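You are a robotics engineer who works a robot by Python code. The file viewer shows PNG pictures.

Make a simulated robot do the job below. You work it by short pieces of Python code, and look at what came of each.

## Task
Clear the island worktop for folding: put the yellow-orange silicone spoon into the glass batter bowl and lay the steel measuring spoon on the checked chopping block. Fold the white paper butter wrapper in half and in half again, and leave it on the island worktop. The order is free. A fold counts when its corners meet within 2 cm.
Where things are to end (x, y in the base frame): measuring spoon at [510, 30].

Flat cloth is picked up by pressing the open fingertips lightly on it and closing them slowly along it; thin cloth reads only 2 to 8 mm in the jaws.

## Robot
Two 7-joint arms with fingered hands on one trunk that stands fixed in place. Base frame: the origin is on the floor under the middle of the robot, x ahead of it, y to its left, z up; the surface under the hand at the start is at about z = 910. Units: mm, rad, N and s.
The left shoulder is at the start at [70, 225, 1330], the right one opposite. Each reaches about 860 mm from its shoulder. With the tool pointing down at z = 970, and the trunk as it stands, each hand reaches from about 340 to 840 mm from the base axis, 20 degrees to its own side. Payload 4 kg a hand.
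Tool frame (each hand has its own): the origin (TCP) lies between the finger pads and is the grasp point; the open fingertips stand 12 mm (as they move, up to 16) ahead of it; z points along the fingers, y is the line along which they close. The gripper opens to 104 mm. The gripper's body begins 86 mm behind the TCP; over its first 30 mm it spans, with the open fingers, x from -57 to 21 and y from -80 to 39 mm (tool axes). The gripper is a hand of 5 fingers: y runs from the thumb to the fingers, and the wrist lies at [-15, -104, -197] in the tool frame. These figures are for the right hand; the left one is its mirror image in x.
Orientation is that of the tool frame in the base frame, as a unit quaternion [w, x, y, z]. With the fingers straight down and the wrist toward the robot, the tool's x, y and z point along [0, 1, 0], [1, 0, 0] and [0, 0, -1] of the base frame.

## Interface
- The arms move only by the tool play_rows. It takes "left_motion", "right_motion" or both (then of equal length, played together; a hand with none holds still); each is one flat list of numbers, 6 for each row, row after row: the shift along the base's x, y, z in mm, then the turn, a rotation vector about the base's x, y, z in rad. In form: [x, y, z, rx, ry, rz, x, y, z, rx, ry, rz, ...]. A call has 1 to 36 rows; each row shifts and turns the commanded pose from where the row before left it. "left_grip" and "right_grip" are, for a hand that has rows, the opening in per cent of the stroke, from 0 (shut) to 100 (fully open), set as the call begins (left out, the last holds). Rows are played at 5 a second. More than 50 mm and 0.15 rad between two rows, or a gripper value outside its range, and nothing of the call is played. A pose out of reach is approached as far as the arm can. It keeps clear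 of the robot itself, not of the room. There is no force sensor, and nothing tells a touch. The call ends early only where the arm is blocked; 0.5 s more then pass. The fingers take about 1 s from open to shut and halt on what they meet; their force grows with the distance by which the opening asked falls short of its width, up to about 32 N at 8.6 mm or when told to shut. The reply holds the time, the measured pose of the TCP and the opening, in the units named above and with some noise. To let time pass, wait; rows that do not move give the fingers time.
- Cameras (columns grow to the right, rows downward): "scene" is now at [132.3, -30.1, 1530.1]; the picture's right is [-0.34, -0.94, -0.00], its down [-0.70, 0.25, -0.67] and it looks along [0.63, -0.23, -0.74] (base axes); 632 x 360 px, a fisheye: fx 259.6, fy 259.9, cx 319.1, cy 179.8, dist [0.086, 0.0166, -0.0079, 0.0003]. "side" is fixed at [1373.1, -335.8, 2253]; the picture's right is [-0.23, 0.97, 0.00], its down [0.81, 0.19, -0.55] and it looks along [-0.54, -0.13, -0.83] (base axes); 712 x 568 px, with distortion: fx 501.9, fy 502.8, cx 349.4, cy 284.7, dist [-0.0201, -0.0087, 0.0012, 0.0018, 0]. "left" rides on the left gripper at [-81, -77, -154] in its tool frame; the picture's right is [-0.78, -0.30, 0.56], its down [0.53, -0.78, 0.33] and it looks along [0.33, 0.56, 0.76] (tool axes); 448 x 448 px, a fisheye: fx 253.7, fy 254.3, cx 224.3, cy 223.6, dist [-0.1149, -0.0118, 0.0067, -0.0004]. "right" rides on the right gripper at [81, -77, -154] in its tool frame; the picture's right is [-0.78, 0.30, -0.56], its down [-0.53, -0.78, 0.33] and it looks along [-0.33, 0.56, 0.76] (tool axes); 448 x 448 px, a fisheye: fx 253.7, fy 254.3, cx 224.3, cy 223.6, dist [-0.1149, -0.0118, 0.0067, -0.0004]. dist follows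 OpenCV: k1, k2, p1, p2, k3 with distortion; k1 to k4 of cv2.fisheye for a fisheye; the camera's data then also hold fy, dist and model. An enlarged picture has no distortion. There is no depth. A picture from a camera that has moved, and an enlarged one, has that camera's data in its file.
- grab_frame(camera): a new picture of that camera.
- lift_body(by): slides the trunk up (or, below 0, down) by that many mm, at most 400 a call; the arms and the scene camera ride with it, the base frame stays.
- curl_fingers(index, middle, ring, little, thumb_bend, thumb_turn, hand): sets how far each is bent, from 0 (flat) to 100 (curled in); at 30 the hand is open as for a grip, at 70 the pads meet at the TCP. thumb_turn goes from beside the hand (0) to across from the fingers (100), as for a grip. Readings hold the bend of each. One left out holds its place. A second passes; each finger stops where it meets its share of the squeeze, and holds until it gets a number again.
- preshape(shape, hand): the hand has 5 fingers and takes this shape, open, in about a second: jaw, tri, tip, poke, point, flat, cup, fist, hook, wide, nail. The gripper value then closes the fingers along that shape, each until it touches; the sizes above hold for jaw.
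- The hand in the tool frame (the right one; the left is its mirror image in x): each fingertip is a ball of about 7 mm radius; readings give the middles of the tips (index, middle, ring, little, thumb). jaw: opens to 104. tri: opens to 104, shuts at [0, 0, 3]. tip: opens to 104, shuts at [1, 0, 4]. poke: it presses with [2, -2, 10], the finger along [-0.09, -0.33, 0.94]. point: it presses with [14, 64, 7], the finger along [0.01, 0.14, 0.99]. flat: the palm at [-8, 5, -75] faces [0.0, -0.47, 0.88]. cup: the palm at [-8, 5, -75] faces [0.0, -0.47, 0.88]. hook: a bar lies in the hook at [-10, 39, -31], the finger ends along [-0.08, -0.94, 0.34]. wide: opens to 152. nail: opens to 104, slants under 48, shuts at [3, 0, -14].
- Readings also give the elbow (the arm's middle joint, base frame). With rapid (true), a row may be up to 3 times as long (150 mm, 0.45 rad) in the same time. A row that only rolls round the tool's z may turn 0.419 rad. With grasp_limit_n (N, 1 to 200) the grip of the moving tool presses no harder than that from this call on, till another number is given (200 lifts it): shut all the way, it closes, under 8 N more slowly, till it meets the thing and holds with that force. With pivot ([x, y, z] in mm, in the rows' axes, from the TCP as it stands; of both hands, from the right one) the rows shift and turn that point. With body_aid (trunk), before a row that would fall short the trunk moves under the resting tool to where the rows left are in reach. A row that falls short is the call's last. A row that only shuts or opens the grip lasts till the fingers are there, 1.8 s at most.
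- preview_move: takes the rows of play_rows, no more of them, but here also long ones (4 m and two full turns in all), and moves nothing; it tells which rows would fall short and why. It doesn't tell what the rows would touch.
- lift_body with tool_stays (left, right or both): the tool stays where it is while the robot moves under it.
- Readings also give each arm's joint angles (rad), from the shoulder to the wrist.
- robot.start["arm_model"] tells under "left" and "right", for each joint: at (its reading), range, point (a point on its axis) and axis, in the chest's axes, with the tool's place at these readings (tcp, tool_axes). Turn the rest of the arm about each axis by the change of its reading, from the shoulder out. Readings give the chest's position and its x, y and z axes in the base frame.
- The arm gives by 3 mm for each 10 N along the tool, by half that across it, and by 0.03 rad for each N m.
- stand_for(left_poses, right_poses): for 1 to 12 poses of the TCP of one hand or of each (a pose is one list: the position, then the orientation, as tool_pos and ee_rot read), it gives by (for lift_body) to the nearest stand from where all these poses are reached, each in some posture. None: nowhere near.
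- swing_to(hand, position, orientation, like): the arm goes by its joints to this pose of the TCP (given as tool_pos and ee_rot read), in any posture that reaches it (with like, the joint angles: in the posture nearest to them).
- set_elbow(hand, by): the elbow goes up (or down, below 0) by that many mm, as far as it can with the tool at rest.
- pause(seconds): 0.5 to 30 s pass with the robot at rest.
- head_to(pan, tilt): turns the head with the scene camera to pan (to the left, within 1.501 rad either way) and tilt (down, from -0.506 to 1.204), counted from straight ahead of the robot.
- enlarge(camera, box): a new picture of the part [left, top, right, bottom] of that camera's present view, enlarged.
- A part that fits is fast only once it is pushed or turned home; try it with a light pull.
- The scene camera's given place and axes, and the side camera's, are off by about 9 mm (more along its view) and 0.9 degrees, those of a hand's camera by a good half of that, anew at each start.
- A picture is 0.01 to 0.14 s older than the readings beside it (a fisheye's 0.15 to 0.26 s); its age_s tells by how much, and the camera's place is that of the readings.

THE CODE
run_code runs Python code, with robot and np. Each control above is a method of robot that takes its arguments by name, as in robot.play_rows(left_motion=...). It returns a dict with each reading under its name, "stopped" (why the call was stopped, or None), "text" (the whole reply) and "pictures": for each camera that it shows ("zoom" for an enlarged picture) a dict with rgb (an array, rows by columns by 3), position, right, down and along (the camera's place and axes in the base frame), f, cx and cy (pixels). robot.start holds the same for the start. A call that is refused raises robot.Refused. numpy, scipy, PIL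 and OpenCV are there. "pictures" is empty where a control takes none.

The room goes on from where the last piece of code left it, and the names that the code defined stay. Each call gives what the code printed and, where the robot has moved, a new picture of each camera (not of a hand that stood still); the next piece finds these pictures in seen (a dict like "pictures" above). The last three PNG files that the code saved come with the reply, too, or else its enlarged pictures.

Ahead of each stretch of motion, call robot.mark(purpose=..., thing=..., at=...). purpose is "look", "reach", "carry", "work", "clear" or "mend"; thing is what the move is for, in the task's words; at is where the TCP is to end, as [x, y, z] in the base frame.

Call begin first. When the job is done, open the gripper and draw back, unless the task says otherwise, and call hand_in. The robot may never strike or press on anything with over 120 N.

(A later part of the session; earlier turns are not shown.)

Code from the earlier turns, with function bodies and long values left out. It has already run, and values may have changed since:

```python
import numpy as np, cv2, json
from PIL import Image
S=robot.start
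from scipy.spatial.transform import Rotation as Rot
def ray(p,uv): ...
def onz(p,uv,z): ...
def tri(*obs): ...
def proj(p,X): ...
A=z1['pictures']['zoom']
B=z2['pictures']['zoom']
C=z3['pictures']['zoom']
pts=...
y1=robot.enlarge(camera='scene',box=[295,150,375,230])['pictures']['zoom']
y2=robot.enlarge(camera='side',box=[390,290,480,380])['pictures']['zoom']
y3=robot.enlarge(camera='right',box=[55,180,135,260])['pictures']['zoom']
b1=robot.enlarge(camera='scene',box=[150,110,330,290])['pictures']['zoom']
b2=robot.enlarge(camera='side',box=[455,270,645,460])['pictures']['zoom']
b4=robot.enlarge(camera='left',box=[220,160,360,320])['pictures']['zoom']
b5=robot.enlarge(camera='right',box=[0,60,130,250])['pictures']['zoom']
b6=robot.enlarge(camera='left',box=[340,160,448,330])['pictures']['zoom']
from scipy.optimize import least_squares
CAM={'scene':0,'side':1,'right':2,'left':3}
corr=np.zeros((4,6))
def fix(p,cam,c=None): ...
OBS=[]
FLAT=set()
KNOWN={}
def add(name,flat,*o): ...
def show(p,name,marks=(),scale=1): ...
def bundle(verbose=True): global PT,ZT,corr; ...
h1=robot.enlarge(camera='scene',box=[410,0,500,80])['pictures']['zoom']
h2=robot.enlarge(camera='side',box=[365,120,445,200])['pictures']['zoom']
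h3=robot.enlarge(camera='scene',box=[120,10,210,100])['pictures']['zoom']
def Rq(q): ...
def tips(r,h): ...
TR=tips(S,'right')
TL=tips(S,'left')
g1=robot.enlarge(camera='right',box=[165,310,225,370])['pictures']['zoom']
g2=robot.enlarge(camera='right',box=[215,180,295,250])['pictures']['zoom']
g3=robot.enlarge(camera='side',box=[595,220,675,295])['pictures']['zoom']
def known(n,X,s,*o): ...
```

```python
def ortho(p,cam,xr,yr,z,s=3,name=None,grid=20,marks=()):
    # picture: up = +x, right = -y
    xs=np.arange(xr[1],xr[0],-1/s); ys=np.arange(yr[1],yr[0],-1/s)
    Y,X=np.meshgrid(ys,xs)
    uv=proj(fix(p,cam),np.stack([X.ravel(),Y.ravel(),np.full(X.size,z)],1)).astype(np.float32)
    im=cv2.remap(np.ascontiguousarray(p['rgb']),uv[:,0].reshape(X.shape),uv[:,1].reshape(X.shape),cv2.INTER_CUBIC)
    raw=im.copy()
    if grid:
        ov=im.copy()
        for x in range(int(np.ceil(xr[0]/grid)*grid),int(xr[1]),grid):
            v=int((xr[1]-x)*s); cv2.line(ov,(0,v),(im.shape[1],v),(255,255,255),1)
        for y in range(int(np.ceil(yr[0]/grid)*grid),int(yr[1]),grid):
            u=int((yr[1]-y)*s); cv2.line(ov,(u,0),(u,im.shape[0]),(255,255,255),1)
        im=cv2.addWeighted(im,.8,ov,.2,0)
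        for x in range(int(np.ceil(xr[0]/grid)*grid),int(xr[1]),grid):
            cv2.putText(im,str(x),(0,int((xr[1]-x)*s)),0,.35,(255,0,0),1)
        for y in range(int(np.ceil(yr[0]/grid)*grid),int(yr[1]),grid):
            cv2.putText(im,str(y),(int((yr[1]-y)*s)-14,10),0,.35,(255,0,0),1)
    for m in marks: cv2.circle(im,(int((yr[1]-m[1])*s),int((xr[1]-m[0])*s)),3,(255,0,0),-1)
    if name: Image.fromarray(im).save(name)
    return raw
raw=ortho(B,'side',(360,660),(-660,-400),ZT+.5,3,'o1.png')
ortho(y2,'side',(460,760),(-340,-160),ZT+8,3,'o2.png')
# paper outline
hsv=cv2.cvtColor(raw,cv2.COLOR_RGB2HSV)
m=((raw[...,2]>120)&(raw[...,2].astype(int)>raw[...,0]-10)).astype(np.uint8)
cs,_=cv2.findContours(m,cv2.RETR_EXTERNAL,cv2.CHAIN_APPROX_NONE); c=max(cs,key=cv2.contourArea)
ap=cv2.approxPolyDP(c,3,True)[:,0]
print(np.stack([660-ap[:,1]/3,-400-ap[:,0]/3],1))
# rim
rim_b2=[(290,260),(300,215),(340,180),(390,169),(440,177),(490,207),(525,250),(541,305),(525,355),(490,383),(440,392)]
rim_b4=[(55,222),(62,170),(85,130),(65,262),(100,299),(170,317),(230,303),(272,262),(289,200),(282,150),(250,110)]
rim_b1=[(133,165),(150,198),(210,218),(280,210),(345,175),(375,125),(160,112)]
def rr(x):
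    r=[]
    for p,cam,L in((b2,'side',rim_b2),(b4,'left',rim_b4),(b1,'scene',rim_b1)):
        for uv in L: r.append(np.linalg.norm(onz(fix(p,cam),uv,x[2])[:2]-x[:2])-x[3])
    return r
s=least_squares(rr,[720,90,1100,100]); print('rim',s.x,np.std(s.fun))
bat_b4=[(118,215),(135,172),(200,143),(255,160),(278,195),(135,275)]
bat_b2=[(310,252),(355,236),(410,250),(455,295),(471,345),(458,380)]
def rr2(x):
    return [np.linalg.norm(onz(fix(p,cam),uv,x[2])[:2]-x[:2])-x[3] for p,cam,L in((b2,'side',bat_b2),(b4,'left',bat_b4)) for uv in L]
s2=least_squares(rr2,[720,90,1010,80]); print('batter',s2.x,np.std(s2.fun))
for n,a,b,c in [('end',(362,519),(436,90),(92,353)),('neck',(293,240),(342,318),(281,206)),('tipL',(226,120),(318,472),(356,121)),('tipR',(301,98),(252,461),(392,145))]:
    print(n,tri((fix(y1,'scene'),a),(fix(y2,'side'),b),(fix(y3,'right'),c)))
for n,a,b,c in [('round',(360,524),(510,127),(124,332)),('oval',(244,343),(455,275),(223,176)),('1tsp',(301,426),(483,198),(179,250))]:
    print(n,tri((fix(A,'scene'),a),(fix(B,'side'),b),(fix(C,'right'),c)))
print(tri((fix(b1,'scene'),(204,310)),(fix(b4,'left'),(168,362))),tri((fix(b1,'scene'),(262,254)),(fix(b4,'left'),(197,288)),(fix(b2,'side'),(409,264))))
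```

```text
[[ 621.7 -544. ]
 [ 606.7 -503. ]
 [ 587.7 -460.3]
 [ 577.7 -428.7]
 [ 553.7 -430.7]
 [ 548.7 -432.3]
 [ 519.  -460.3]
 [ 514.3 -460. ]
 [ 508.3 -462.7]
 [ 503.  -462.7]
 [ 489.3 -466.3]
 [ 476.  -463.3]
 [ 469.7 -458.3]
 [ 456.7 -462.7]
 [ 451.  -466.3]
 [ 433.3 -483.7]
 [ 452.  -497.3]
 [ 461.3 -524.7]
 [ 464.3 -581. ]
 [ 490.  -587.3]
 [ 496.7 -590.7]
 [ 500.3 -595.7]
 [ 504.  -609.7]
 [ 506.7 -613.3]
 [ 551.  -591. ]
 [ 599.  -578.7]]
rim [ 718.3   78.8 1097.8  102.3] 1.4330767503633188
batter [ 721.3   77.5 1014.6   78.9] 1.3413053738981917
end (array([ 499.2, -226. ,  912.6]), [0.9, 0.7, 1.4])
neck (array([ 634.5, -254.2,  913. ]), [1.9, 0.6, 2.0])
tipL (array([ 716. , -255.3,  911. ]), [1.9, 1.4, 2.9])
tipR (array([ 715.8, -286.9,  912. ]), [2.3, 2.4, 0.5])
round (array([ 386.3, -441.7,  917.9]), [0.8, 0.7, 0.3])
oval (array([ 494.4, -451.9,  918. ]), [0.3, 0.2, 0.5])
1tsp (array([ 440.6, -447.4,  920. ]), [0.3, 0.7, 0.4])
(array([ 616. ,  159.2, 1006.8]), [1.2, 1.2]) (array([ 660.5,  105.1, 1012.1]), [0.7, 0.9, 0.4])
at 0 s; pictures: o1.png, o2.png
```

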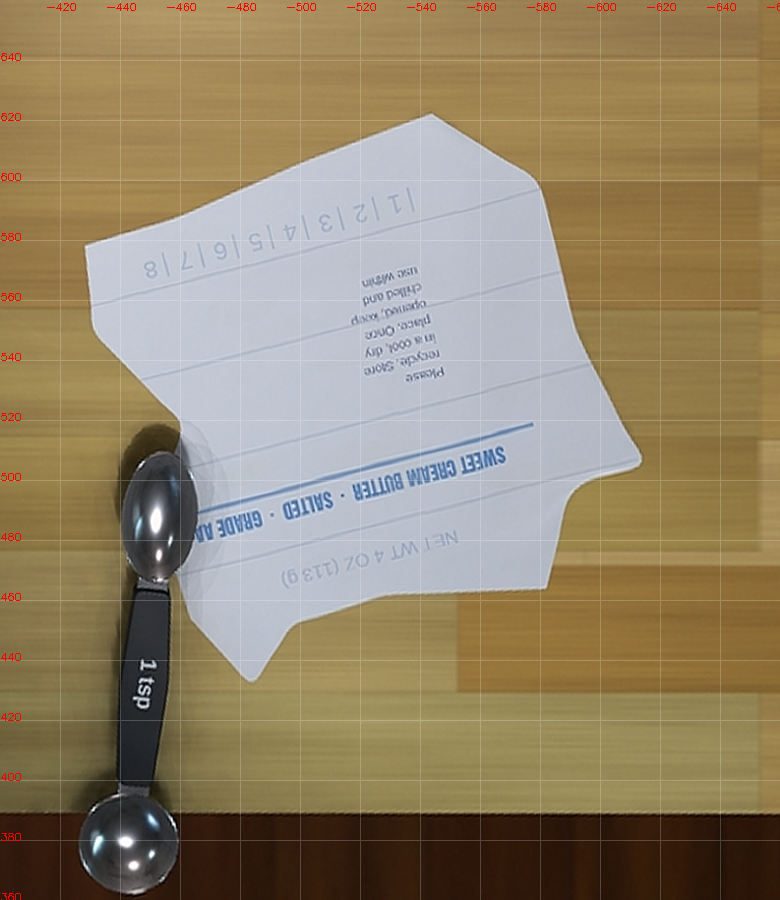

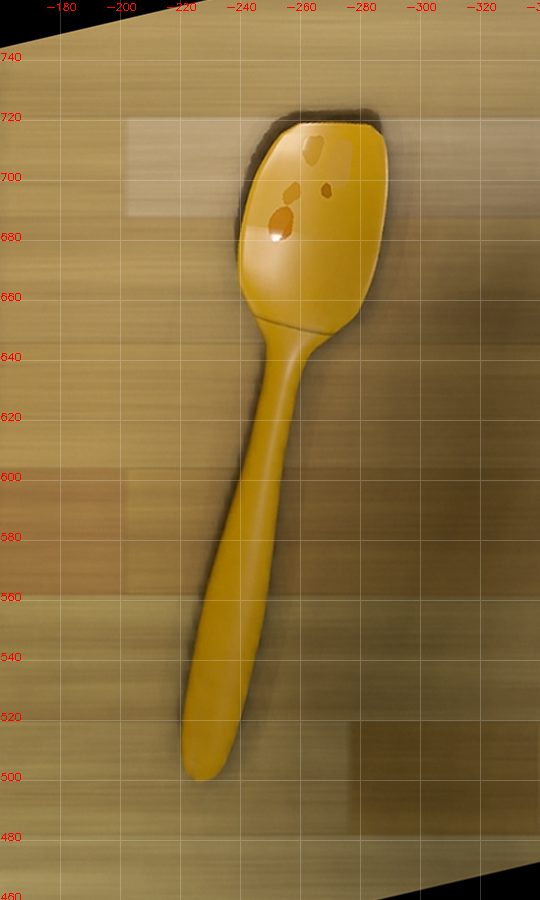

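```python
AM=S['arm_model']
def fk(h,q,chest=(0,0,1330),full=False):
    m=AM[h]; R=np.eye(3); t=np.zeros(3); P=[];Ax=[]
    for i in range(7):
        p=R@np.array(m['point'][i])+t; a=R@np.array(m['axis'][i]); a/=np.linalg.norm(a)
        Ri=Rot.from_rotvec(a*(q[i]-m['at'][i])).as_matrix()
        R=Ri@R; t=Ri@(t-p)+p; P.append(p+chest);Ax.append(a)
    pos=R@np.array(m['tcp'])+t+chest; Rt=R@np.array(m['tool_axes']).T
    return (pos,Rt,np.array(P),np.array(Ax)) if full else (pos,Rt)
def ik(h,pos,R,q0,chest=(0,0,1330),w=0.5):
    rg=np.array(AM[h]['range']); R=R.as_matrix() if hasattr(R,'as_matrix') else R
    q0=np.clip(np.array(q0,float),rg[:,0]+.03,rg[:,1]-.03)
    def f(q):
        p,Rt=fk(h,q,chest)
        return np.concatenate([p-pos,200*Rot.from_matrix(R@Rt.T).as_rotvec(),w*(q-q0)])
    s=least_squares(f,q0,bounds=(rg[:,0]+.02,rg[:,1]-.02))
    return s.x,np.linalg.norm(s.fun[:6])
R0=Rot.from_matrix(np.array([[0,1,0],[1,0,0],[0,0,-1.]]).T)
def RZ(d): return Rot.from_euler('z',d,degrees=True)
def RX(d): return Rot.from_euler('x',d,degrees=True)
def RY(d): return Rot.from_euler('y',d,degrees=True)
def quat(R): q=R.as_quat(); return [float(q[3]),float(q[0]),float(q[1]),float(q[2])]
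CMD={h:[np.array(S[h+'_tool_pos'],float),R0] for h in('left','right')}
CMD['right'][0]=np.array([455.,-396.,1391.3]); CMD['left'][0]=np.array([581.5,74.,1372.5])
LAST=S
def path(h,wps,vmax=45,wmax=.13,ease=True,n=None,start=None,smooth=0):
    """wps: list of (pos,Rot). returns list of poses, evenly timed with soft start and end"""
    P=[np.array((start or CMD[h])[0],float)]+[np.array(w[0],float) for w in wps]; Rs=[(start or CMD[h])[1]]+[w[1] for w in wps]
    L=[max(np.linalg.norm(P[i+1]-P[i])/vmax,(Rs[i+1]*Rs[i].inv()).magnitude()/wmax,1e-6) for i in range(len(wps))]
    T=np.concatenate([[0],np.cumsum(L)])
    if n is None: n=int(np.ceil(T[-1]+(1.3 if ease else 0)))
    w=np.ones(n)
    if ease and n>=4: w[0]=.55; w[-1]=.35; w[-2]=.8
    elif ease and n>=2: w[-1]=.6
    ts=np.cumsum(w)/w.sum()*T[-1]
    def at(t):
        t=min(max(t,0),T[-1]); i=min(np.searchsorted(T,t,side='right')-1,len(L)-1); a=(t-T[i])/L[i]
        return P[i]+a*(P[i+1]-P[i]), Rot.from_rotvec(a*(Rs[i+1]*Rs[i].inv()).as_rotvec())*Rs[i]
    out=[]
    for t in ts:
        p,R=at(t)
        if smooth:
            s=min(smooth,t,T[-1]-t); p=np.mean([at(t+k*s)[0] for k in np.linspace(-1,1,9)],0)
        out.append((p,R))
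    return out
def rows(h,poses,start=None):
    p,R=start or CMD[h]; o=[]
    for p2,R2 in poses:
        o+=list(np.array(p2)-p)+list((R2*R.inv()).as_rotvec()); p,R=np.array(p2),R2
    return [round(float(v),5) for v in o]
def prev(**hp):
    r=robot.preview_move(**{h+'_motion':rows(h,p) for h,p in hp.items()}); print(r['text']); return r
def status(r,hs=('right',)):
    print('t',r['time'],'stopped',r['stopped'],'chest',r['chest position'])
    for h in hs:
        e=(Rq(r[h+'_ee_rot'])*CMD[h][1].inv()).as_rotvec()
        print(h,r[h+'_tool_pos'],'err',np.array(r[h+'_tool_pos'])-CMD[h][0],'rot',np.degrees(e),'w',r[h+'_gripper_width'],'bend',r[h+'_bend'])
        print('   q',r[h+'_joint angles'],'elbow',r[h+'_elbow']); print('   tips',r[h+'_fingertips'])
def play(right=None,left=None,quiet=False,**kw):
    global LAST
    hp={h:p for h,p in(('right',right),('left',left)) if p is not None}
    n=max(len(p) for p in hp.values())
    for h in hp: hp[h]=list(hp[h])+[hp[h][-1]]*(n-len(hp[h]))
    r=robot.play_rows(**{h+'_motion':rows(h,p) for h,p in hp.items()},**kw)
    for h,p in hp.items(): CMD[h]=[np.array(p[-1][0],float),p[-1][1]]
    LAST=r
    if not quiet or r['stopped']: status(r,hp.keys())
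    if r['stopped']: print(r['text']); raise Exception('stopped')
    return r
def hold(h,n=1): return [tuple(CMD[h])]*n
Rm=RZ(84.6)*R0
print(Rm.as_matrix())
pp=path('right',[((440,-447,990),Rm)])
print(len(pp)); prev(right=pp)
q=S['right_joint angles']
for p,R in pp+path('right',[((440,-447,921),Rm),((440,-447,1030),Rm),((510,30,1030),RZ(100)*R0),((510,30,977),RZ(100)*R0)],start=pp[-1]):
    q,e=ik('right',p,R,q); print(p,np.round(q,2).tolist(),round(e,1),fk('right',q,full=True)[2][3])
```

```text
[[-1.   0.1  0. ]
 [ 0.1  1.   0. ]
 [ 0.   0.  -1. ]]
13
every row is in reach
right fingertips at the last pose, as now bent (base frame): [[440.0, -389.0, 987.0], [457.0, -389.0, 986.0], [474.0, -391.0, 990.0], [488.0, -394.0, 1009.0], [435.0, -506.0, 988.0]]
[ 454.3 -398.4 1372.4] [1.36, 1.19, -0.44, 1.85, 1.41, -1.92, 0.41] 0.0 [ 200.  -528.5 1320.7]
[ 453.  -402.8 1338.1] [1.19, 1.3, -0.39, 1.88, 1.51, -1.75, 0.28] 0.0 [ 164.2 -541.1 1311.8]
[ 451.7 -407.1 1303.8] [1.03, 1.43, -0.4, 1.9, 1.63, -1.55, 0.12] 0.0 [ 125.5 -550.5 1318. ]
[ 450.4 -411.5 1269.5] [0.93, 1.54, -0.47, 1.9, 1.75, -1.36, -0.07] 0.0 [  95.2 -554.4 1333.3]
[ 449.2 -415.8 1235.2] [0.86, 1.6, -0.56, 1.88, 1.86, -1.23, -0.28] 0.0 [  80.3 -555.  1343.5]
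[ 447.9 -420.2 1200.9] [0.82, 1.62, -0.63, 1.85, 1.95, -1.16, -0.49] 0.0 [  76.7 -555.  1345.8]
[ 446.6 -424.6 1166.6] [0.77, 1.61, -0.69, 1.8, 2.02, -1.12, -0.7] 0.0 [  80.1 -555.1 1341.5]
[ 445.3 -428.9 1132.3] [0.73, 1.58, -0.74, 1.74, 2.07, -1.12, -0.9] 0.0 [  88.1 -554.9 1331.9]
[ 444.  -433.3 1098. ] [0.69, 1.53, -0.77, 1.67, 2.09, -1.15, -1.09] 0.0 [  98.9 -553.9 1317.6]
[ 442.8 -437.6 1063.7] [0.67, 1.46, -0.79, 1.59, 2.1, -1.2, -1.26] 0.0 [ 111.5 -551.4 1299.8]
[ 441.5 -442.  1029.4] [0.65, 1.39, -0.81, 1.5, 2.08, -1.26, -1.43] 0.0 [ 125.3 -546.8 1279.6]
[ 440.4 -445.5 1002. ] [0.64, 1.33, -0.83, 1.42, 2.06, -1.31, -1.55] 0.0 [ 137.1 -541.4 1262.8]
[ 440. -447.  990.] [0.64, 1.3, -0.84, 1.38, 2.05, -1.34, -1.61] 0.0 [ 142.4 -538.5 1255.4]
[ 440.  -447.   966.5] [0.62, 1.27, -0.85, 1.35, 2.04, -1.31, -1.65] 0.0 [ 146.  -535.2 1245.5]
[ 440.  -447.   923.8] [0.58, 1.2, -0.87, 1.26, 2.02, -1.27, -1.72] 0.0 [ 153.8 -527.  1225.5]
[ 440.  -447.   960.9] [0.61, 1.26, -0.85, 1.34, 2.04, -1.3, -1.66] 0.0 [ 146.9 -534.3 1243. ]
[ 440.  -447.  1003.6] [0.66, 1.31, -0.83, 1.4, 2.05, -1.35, -1.59] 0.0 [ 140.6 -540.1 1260.5]
[ 442.4 -430.9 1030. ] [0.7, 1.33, -0.81, 1.47, 2.04, -1.38, -1.51] 0.0 [ 140.5 -541.5 1267. ]
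[ 448.6 -388.6 1030. ] [0.72, 1.28, -0.82, 1.56, 1.99, -1.34, -1.41] 0.0 [ 151.1 -537.  1257.7]
[ 454.8 -346.4 1030. ] [0.75, 1.22, -0.84, 1.63, 1.93, -1.32, -1.31] 0.0 [ 165.9 -529.8 1246.1]
[ 461.  -304.1 1030. ] [0.78, 1.15, -0.87, 1.68, 1.87, -1.31, -1.21] 0.0 [ 184.4 -519.4 1233.4]
[ 467.2 -261.9 1030. ] [0.82, 1.06, -0.89, 1.72, 1.81, -1.3, -1.12] 0.0 [ 205.8 -505.6 1220.7]
[ 473.4 -219.6 1030. ] [0.86, 0.97, -0.93, 1.73, 1.75, -1.3, -1.04] 0.0 [ 229.  -487.9 1208.9]
[ 479.6 -177.4 1030. ] [0.9, 0.87, -0.96, 1.73, 1.69, -1.3, -0.97] 0.0 [ 253.2 -466.4 1198.6]
[ 485.8 -135.1 1030. ] [0.93, 0.76, -1.0, 1.7, 1.64, -1.3, -0.91] 0.0 [ 277.1 -441.1 1190.5]
[ 492.   -92.9 1030. ] [0.97, 0.66, -1.04, 1.66, 1.6, -1.3, -0.86] 0.0 [ 299.9 -412.4 1184.7]
[ 498.2  -50.6 1030. ] [1.0, 0.54, -1.07, 1.6, 1.56, -1.3, -0.83] 0.0 [ 320.7 -380.4 1181.5]
[ 504.4   -8.4 1030. ] [1.03, 0.43, -1.1, 1.53, 1.53, -1.29, -0.81] 0.0 [ 338.9 -345.6 1180.9]
[ 510.    30.  1026.1] [1.06, 0.32, -1.13, 1.43, 1.51, -1.28, -0.82] 0.0 [ 351.8 -311.4 1181. ]
[510.   30.  991.9] [1.01, 0.31, -1.15, 1.39, 1.49, -1.24, -0.87] 0.0 [ 344.9 -308.5 1167.1]
[510.  30. 977.] [0.99, 0.31, -1.15, 1.37, 1.48, -1.22, -0.9] 0.0 [ 341.9 -306.7 1161.3]
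at 0 s; pictures: scene, side
```

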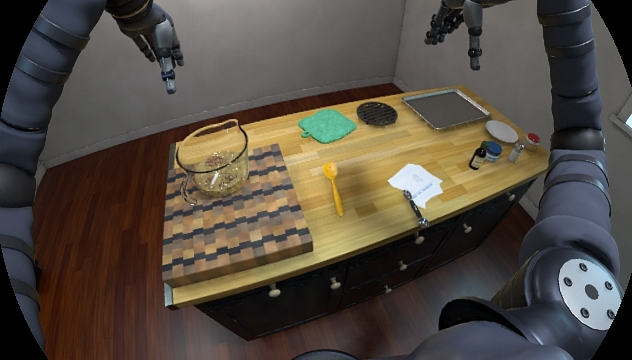

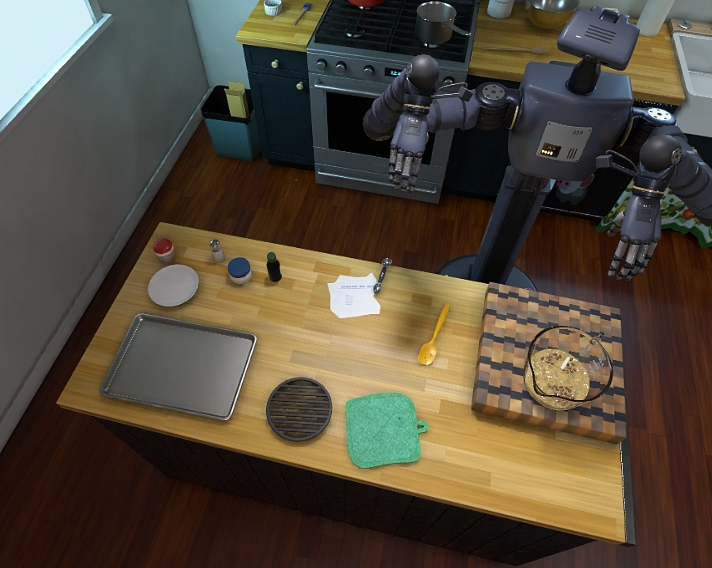

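```python
robot.mark(purpose='reach',thing='steel measuring spoon',at=[440,-447,921])
r=robot.preshape(shape='tri',hand='right'); status(r)
r=play(right=path('right',[((440,-447,975),Rm)]),right_grip=36)
def zoom(cam,box): return robot.enlarge(camera=cam,box=[float(v) for v in box])['pictures']['zoom']
k1=zoom('right',[130,170,290,330])
print(proj(fix(k1,'right'),tips(r,'right')))
```

```text
t 0.9 stopped None chest [0.4, -0.5, 1329.4]
right [454.6, -396.9, 1390.9] err [-0.4 -0.9 -0.4] rot [0.1 0.1 0. ] w 102.1 bend [31.0, 30.0, 92.0, 92.0, 30.0, 97.0]
   q [1.449, 1.133, -0.461, 1.819, 1.353, -2.011, 0.464] elbow [218.4, -519.9, 1330.0]
   tips [[8.4, 57.7, 3.6], [-9.5, 58.4, 4.2], [-24.5, -7.3, -50.3], [-35.7, -9.1, -54.4], [0.1, -59.1, 2.5]]
t 4.0 stopped None chest [-0.6, -0.9, 1329.2]
right [438.2, -448.7, 975.7] err [-1.8 -1.7  0.7] rot [0.3 0.1 0. ] w 37.4 bend [56.0, 56.0, 95.0, 96.0, 56.0, 100.0]
   q [0.62, 1.283, -0.838, 1.363, 2.047, -1.323, -1.635] elbow [143.4, -536.1, 1248.7]
   tips [[8.7, 25.0, 3.5], [-7.7, 26.2, 3.1], [-24.9, -6.8, -55.4], [-36.4, -8.6, -62.1], [-0.3, -26.9, 3.3]]
[[243.1 178.7]
 [284.9 201.3]
 [448.9 292.8]
 [505.  318.5]
 [209.3 350.3]]
at 4 s; pictures: scene, right, side, 024_zoom.png
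```

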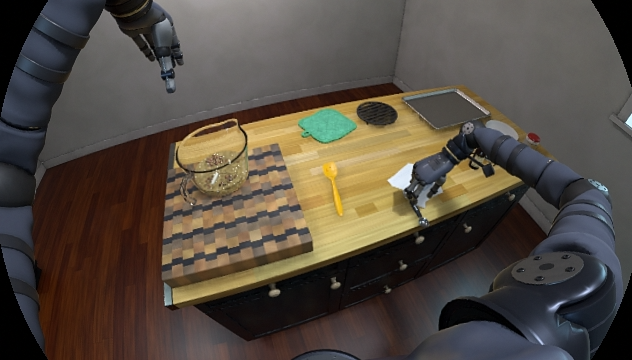

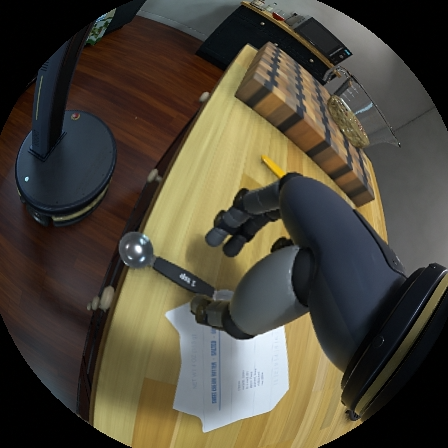

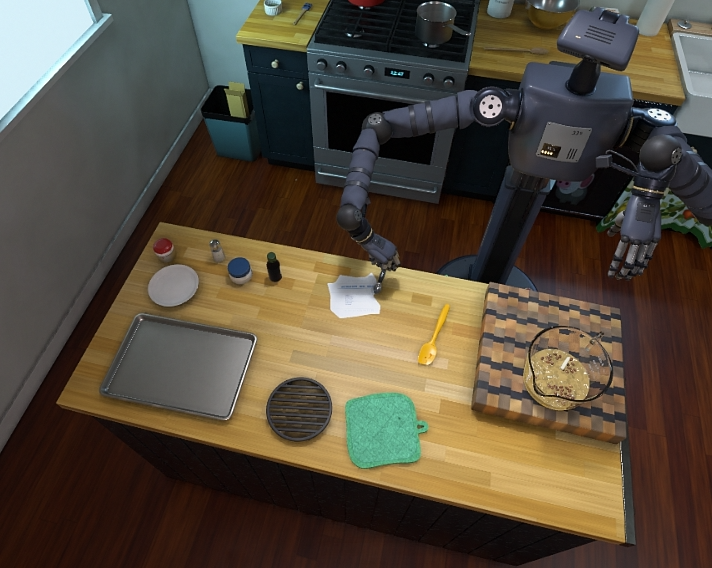

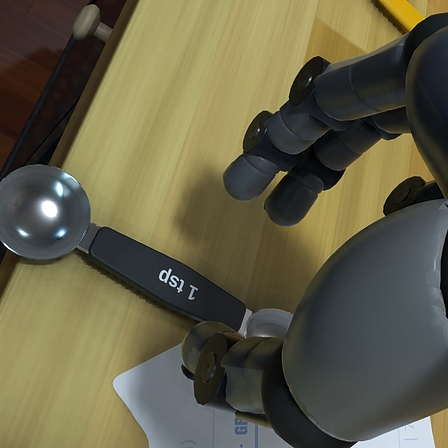

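```python
k2=zoom('right',[160,330,300,440])
k3=zoom('scene',[390,170,450,230])
print(proj(fix(k1,'right'),[PT['h_near'],PT['h_far'],PT['near_l'],(440.6,-447.4,920)]))
print(proj(fix(k2,'right'),[PT['near_r'],PT['tip_r'],PT['far_r']]))
print(proj(fix(k3,'scene'),tips(r,'right')))
```

```text
[[ 86.1 241.5]
 [236.3 324.7]
 [105.8 386.1]
 [170.7 288.2]]
[[ 82.7 231.4]
 [145.4 334.9]
 [332.1 161.4]]
[[252.  320.1]
 [221.9 278.6]
 [349.3  87.1]
 [341.3  42.8]
 [391.2 263.2]]
at 4 s; pictures: 026_zoom.png, 027_zoom.png
```

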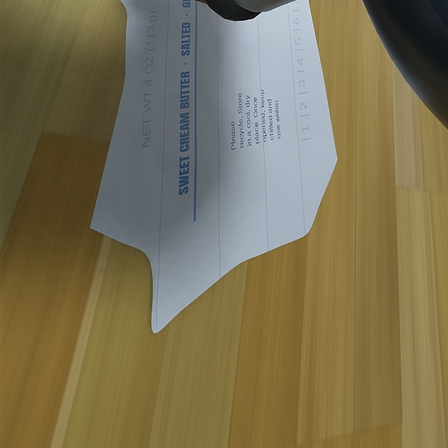

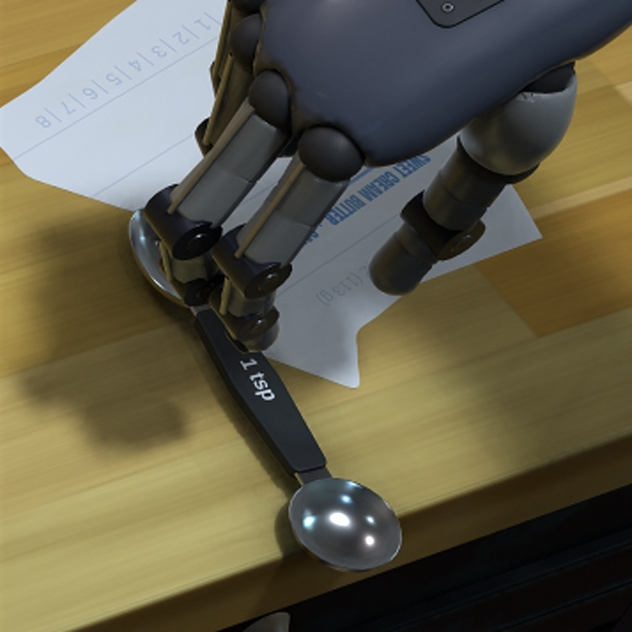

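```python
add('h_near',False,('right',k1,(95,241)),('scene',k3,(310,468)))
add('h_far',False,('right',k1,(243,319)))
add('near_l',False,('right',k1,(113,381)),('scene',k3,(357,387)))
add('near_r',False,('right',k2,(91,228)),('scene',k3,(542,237)))
add('tip_r',False,('right',k2,(155,333)))
add('far_r',False,('right',k2,(337,159)))
T=tips(r,'right')
known('Ri3',T[0],1.0,('right',k1,(243,180)),('scene',k3,(256,331)))
known('Rm3',T[1],1.0,('right',k1,(286,204)))
known('Rt3',T[4],1.0,('right',k1,(208,348)),('scene',k3,(395,270)))
bundle()
```

```text
zt 910.2408452267906
[[  2.7   5.2 -16.2]
 [ -5.4  -4.3   6.7]
 [  5.3   0.2   7.1]
 [  1.7   1.7  -4.7]] [[ 0.5 -0.6  0.1]
 [ 0.1  0.1 -0.1]
 [-0.2  0.4  0.2]
 [-0.1  0.3 -0. ]]
  bad w1 side [1.7 2. ]
  bad w1 right [0.1 3.7]
  bad w2 scene [-2.3  0. ]
  bad w2 side [-1.5 -3.2]
  bad w3 right [-4.   1.5]
  bad w10 right [-1.6 -2.8]
  bad w11 scene [ 1.4 -1.8]
Li [ 640.    67.8 1369.7]
Ll [ 638.5  117.8 1391.9]
Lt [ 522.1   73.5 1370.7]
Ri [ 513.4 -389.2 1388.5]
Ri2 [ 513.  -390.4 1387.8]
Ri3 [ 431.5 -423.   971.6]
Rm [ 513.9 -406.9 1387.4]
Rm2 [ 513.6 -407.6 1387. ]
Rm3 [ 448.7 -423.9  972.7]
Rr [ 514.7 -424.6 1391.4]
Rr2 [ 514.3 -424.1 1390.7]
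Rt [ 396.6 -396.3 1389.5]
Rt2 [ 393.9 -396.8 1388.5]
Rt3 [ 435.5 -475.3  972.1]
bl_fr [ 822.7 -121.1  965.6]
bl_nl [431.2 274.1 968.3]
bl_nr [ 423.9 -114.4  964.6]
far_l [ 578.9 -426.5  911. ]
far_r [ 622.8 -541.6  910.8]
h_far [ 472.1 -448.4  921.5]
h_near [ 407.4 -442.6  921.3]
near_l [ 434.  -482.1  911.1]
near_r [ 465.5 -580.   910.6]
spot [ 684.8 -252.6  915.2]
spot2 [ 695.8 -267.8  915.7]
spout [ 820.3   -3.5 1099.9]
stick_a [ 695.7   86.9 1015.6]
tip_r [ 508.  -611.2  911. ]
w0 [ 716.1 -199.6  910.3]
w1 [ 684.5 -200.   910.3]
w10 [ 430.3 -551.   910.3]
w11 [ 477.6 -650.6  910.1]
w2 [ 599.2 -200.8  910.1]
w3 [ 558.6 -201.6  910.2]
w4 [ 515.1 -275.8  910.3]
w5 [ 478.8 -274.7  910.3]
w6 [ 514.5 -338.8  910.2]
at 4 s; pictures: none, as the robot has not moved
```

```python
r=play(right=path('right',[((441.3,-444.3,922),Rm)],vmax=30))
r=play(right=hold('right'),right_grip=0,grasp_limit_n=14)
k1=zoom('right',[150,210,270,330])
```

```text
t 5.3 stopped None chest [-0.5, -0.7, 1329.3]
right [440.9, -443.9, 920.5] err [-0.4  0.4 -1.5] rot [ 0.1 -0.  -0.1] w 37.4 bend [56.0, 56.0, 95.0, 96.0, 56.0, 100.0]
   q [0.571, 1.194, -0.853, 1.267, 2.014, -1.269, -1.707] elbow [153.7, -526.8, 1223.1]
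   tips [[8.7, 25.0, 3.5], [-7.7, 26.2, 3.1], [-24.9, -6.8, -55.4], [-36.4, -8.6, -62.1], [-0.3, -26.9, 3.3]]
t 6.8 stopped None chest [-0.6, -1.0, 1329.2]
right [440.8, -443.9, 920.3] err [-0.5  0.4 -1.7] rot [ 0.1  0.1 -0.1] w 11.4 bend [67.0, 67.0, 96.0, 97.0, 65.0, 100.0]
   q [0.571, 1.194, -0.853, 1.269, 2.011, -1.269, -1.705] elbow [153.7, -526.8, 1223.1]
   tips [[8.4, 10.4, 4.2], [-10.1, 11.8, 3.0], [-24.7, -7.0, -56.4], [-36.2, -7.8, -62.5], [-0.2, -13.7, 2.7]]
at 7 s; pictures: scene, right, side, 030_zoom.png
```

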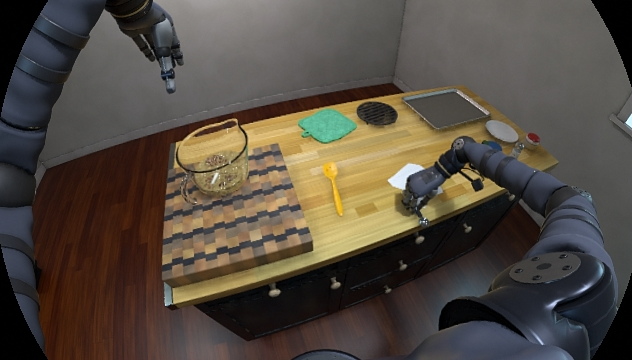

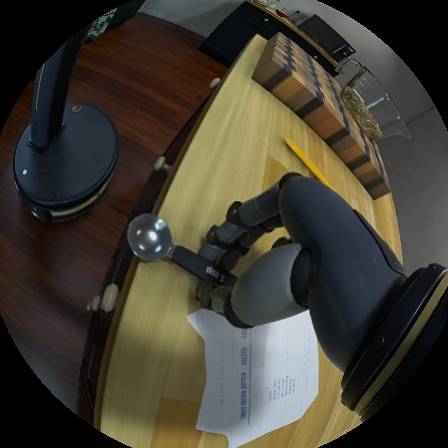

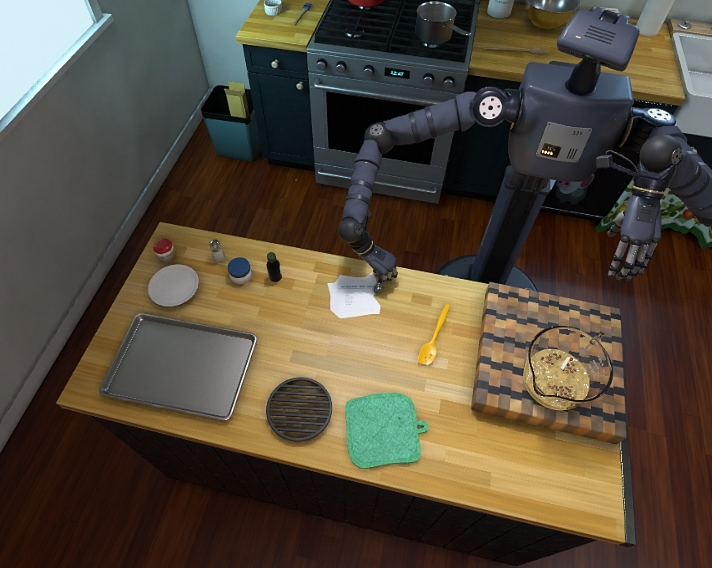

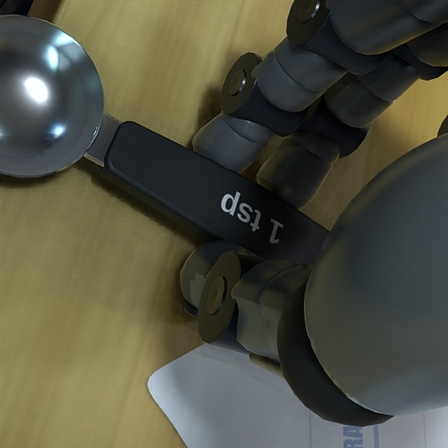

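```python
robot.mark(purpose='carry',thing='steel measuring spoon',at=[510,30,977])
Rp=RZ(95)*R0
pp=path('right',[((441.3,-444.3,950),Rm)],vmax=16,ease=False)
pp+=path('right',[((445,-420,1000),Rm),((470,-250,1025),RZ(88)*R0),((505,0,1020),Rp),((510,30,995),Rp)],start=pp[-1],smooth=.8)
r=play(right=pp)
k1=zoom('right',[110,190,290,370])
k2=zoom('scene',[190,170,300,280])
```

```text
t 10.3 stopped None chest [0.9, -0.0, 1330.9]
right [509.2, 31.7, 994.5] err [-0.8  1.7 -0.5] rot [0.1 0.  0. ] w 10.9 bend [67.0, 67.0, 100.0, 100.0, 65.0, 100.0]
   q [0.993, 0.328, -1.138, 1.438, 1.433, -1.204, -0.761] elbow [339.6, -313.7, 1166.1]
   tips [[7.7, 11.3, 4.1], [-10.1, 11.8, 3.0], [-24.8, -4.7, -65.9], [-36.5, -6.4, -71.9], [-0.6, -14.0, 3.3]]
at 10 s; pictures: scene, right, side, 033_zoom.png, 034_zoom.png
```

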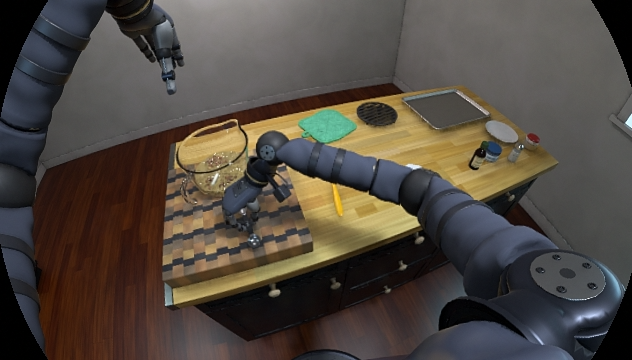

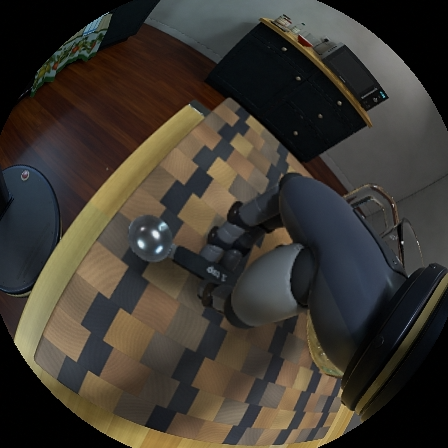

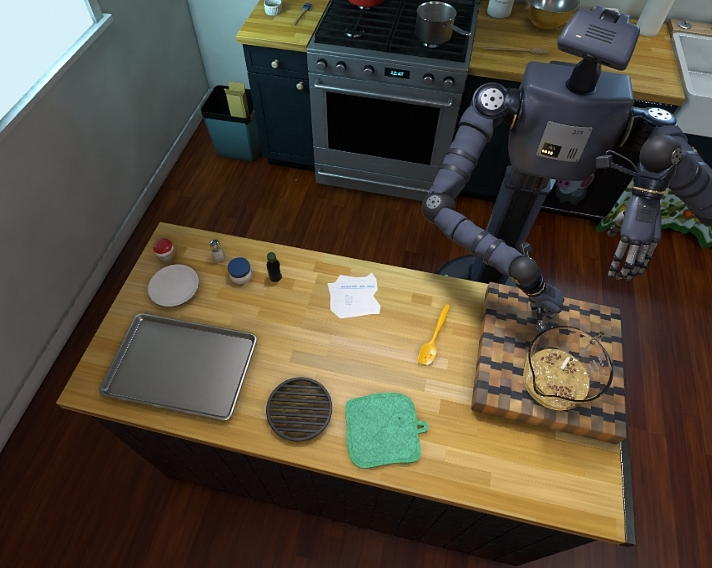

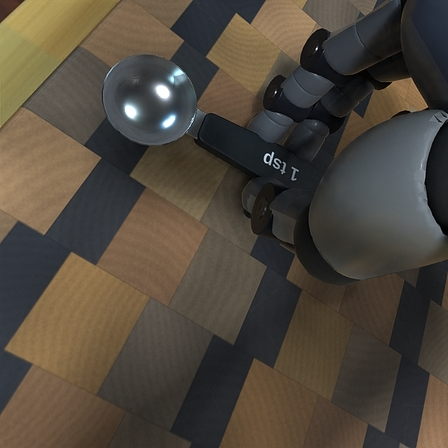

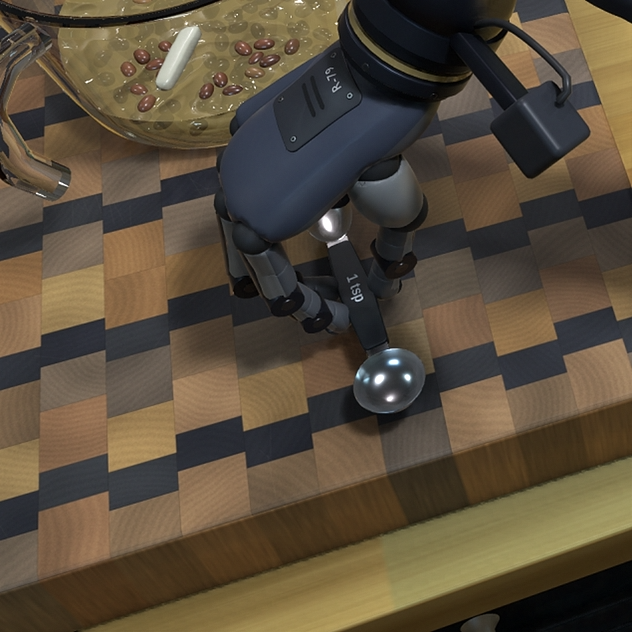

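```python
zs=[]
for a,b in [((72,252),(492,372)),((5,349),(560,353)),((150,298),(477,323)),((96,395),(546,306))]:
    X,e=tri((fix(k1,'right'),a),(fix(k2,'scene'),b)); print(X,e); zs.append(X[2])
print(tri((fix(k1,'right'),(150,100)),(fix(k2,'scene'),(389,381))))
zb=np.median(zs)
if abs(zb-965.5)<2.5:
    r=play(right=path('right',[((510.5,29.5,977.3),Rp)],n=3))
    robot.mark(purpose='clear',thing='steel measuring spoon',at=[510,30,1020])
    r=play(right=hold('right',2),right_grip=36)
    k3=zoom('scene',[190,170,300,280])
```

```text
[470.3 -23.  947.8] [0.9, 0.9]
[469.3 -56.9 948. ] [0.2, 0.2]
[509.7 -22.  933.4] [1.1, 1.1]
[508.7 -58.3 931.9] [0.6, 0.6]
(array([457.6,  23.3, 989.3]), [0.0, 0.0])
at 10 s; pictures: none, as the robot has not moved
```

```python
for z in np.arange(958,974,1.5):
    a=ortho(k1,'right',(430,560),(-90,-5),z,3,grid=0).astype(float); b=ortho(b1,'scene',(430,560),(-90,-5),z,3,grid=0).astype(float)
    ga=cv2.cvtColor(a.astype(np.uint8),cv2.COLOR_RGB2GRAY);gb=cv2.cvtColor(b.astype(np.uint8),cv2.COLOR_RGB2GRAY)
    t=ga[150:330,30:170]; m=cv2.matchTemplate(gb[120:360,0:200],t,cv2.TM_CCOEFF_NORMED); _,v,_,l=cv2.minMaxLoc(m)
    print(z,round(v,3),(l[0]-30)/3,(l[1]-30)/3)
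Image.fromarray(np.hstack([ortho(k1,'right',(430,560),(-90,-5),965.5,3,grid=0),ortho(b1,'scene',(430,560),(-90,-5),965.5,3,grid=0)])).save('o1.png')
```

```text
958.0 0.805 -0.3333333333333333 -5.0
959.5 0.808 -0.3333333333333333 -4.333333333333333
961.0 0.81 -0.3333333333333333 -3.6666666666666665
962.5 0.814 -0.3333333333333333 -2.6666666666666665
964.0 0.818 -0.3333333333333333 -2.0
965.5 0.821 -0.3333333333333333 -1.3333333333333333
967.0 0.822 -0.3333333333333333 -0.6666666666666666
968.5 0.824 -0.6666666666666666 0.0
970.0 0.824 -0.6666666666666666 0.6666666666666666
971.5 0.823 -1.0 1.3333333333333333
973.0 0.821 -1.0 2.0
at 10 s; pictures: o1.png
```

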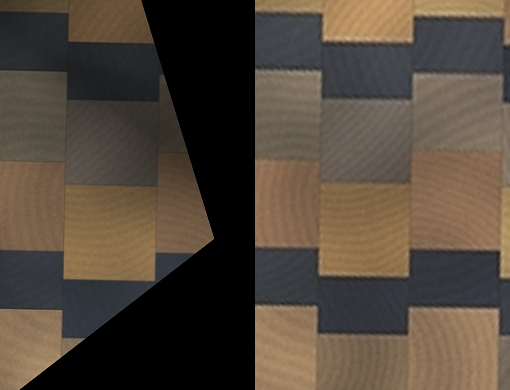

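```python
r=play(right=path('right',[((510.5,29.5,978),Rp)],n=3))
robot.mark(purpose='clear',thing='steel measuring spoon',at=[510,30,1020])
r=play(right=hold('right',1),right_grip=40)
k3=zoom('scene',[190,170,300,280])
for nm,a,b,c in [('end',(362,519),(436,90),(92,353)),('neck',(293,240),(342,318),(281,206)),('tipL',(226,120),(318,472),(356,121)),('tipR',(301,98),(252,461),(392,145))]:
    print(nm,tri((fix(y1,'scene'),a),(fix(y2,'side'),b),(fix(y3,'right'),c)))
ortho(y1,'scene',(480,740),(-310,-190),917,3,'o1.png');ortho(y3,'right',(480,740),(-310,-190),917,3,'o2.png');ortho(y2,'side',(480,740),(-310,-190),917,3,'o3.png')
Image.fromarray(np.hstack([np.array(Image.open('o%d.png'%i)) for i in(1,2,3)])).save('o4.png')
import os
for i in (1,2,3): os.remove('o%d.png'%i)
show(k3,'o5.png')
```

```text
t 11.2 stopped None chest [-1.4, -0.4, 1332.1]
right [510.7, 29.4, 981.5] err [ 0.2 -0.1  3.5] rot [ 0.2 -0.2 -0.1] w 10.5 bend [67.0, 67.0, 100.0, 100.0, 65.0, 100.0]
   q [0.974, 0.325, -1.14, 1.414, 1.426, -1.185, -0.791] elbow [338.3, -314.8, 1160.9]
   tips [[8.8, 8.7, 3.8], [-10.1, 11.8, 3.0], [-24.8, -4.7, -65.9], [-36.5, -6.4, -71.9], [-0.6, -14.0, 3.3]]
t 12.7 stopped None chest [-0.9, -0.2, 1332.0]
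right [510.5, 29.8, 981.1] err [0.  0.3 3.1] rot [-0.1 -0.2 -0.1] w 50.2 bend [50.0, 54.0, 95.0, 96.0, 50.0, 100.0]
   q [0.977, 0.323, -1.143, 1.415, 1.419, -1.187, -0.782] elbow [339.8, -312.3, 1159.6]
   tips [[7.8, 32.6, 4.3], [-9.1, 28.8, 3.6], [-25.3, -7.7, -54.8], [-37.0, -9.1, -62.3], [0.4, -35.6, 3.3]]
end (array([ 500. , -225.6,  915.4]), [1.0, 0.6, 1.5])
neck (array([ 635.1, -253.6,  915.9]), [1.8, 0.6, 1.9])
tipL (array([ 716.4, -254.8,  914.1]), [1.9, 1.3, 2.8])
tipR (array([ 716.2, -286.3,  915. ]), [2.3, 2.4, 0.5])
at 13 s; pictures: scene, right, side, o4.png, o5.png
```

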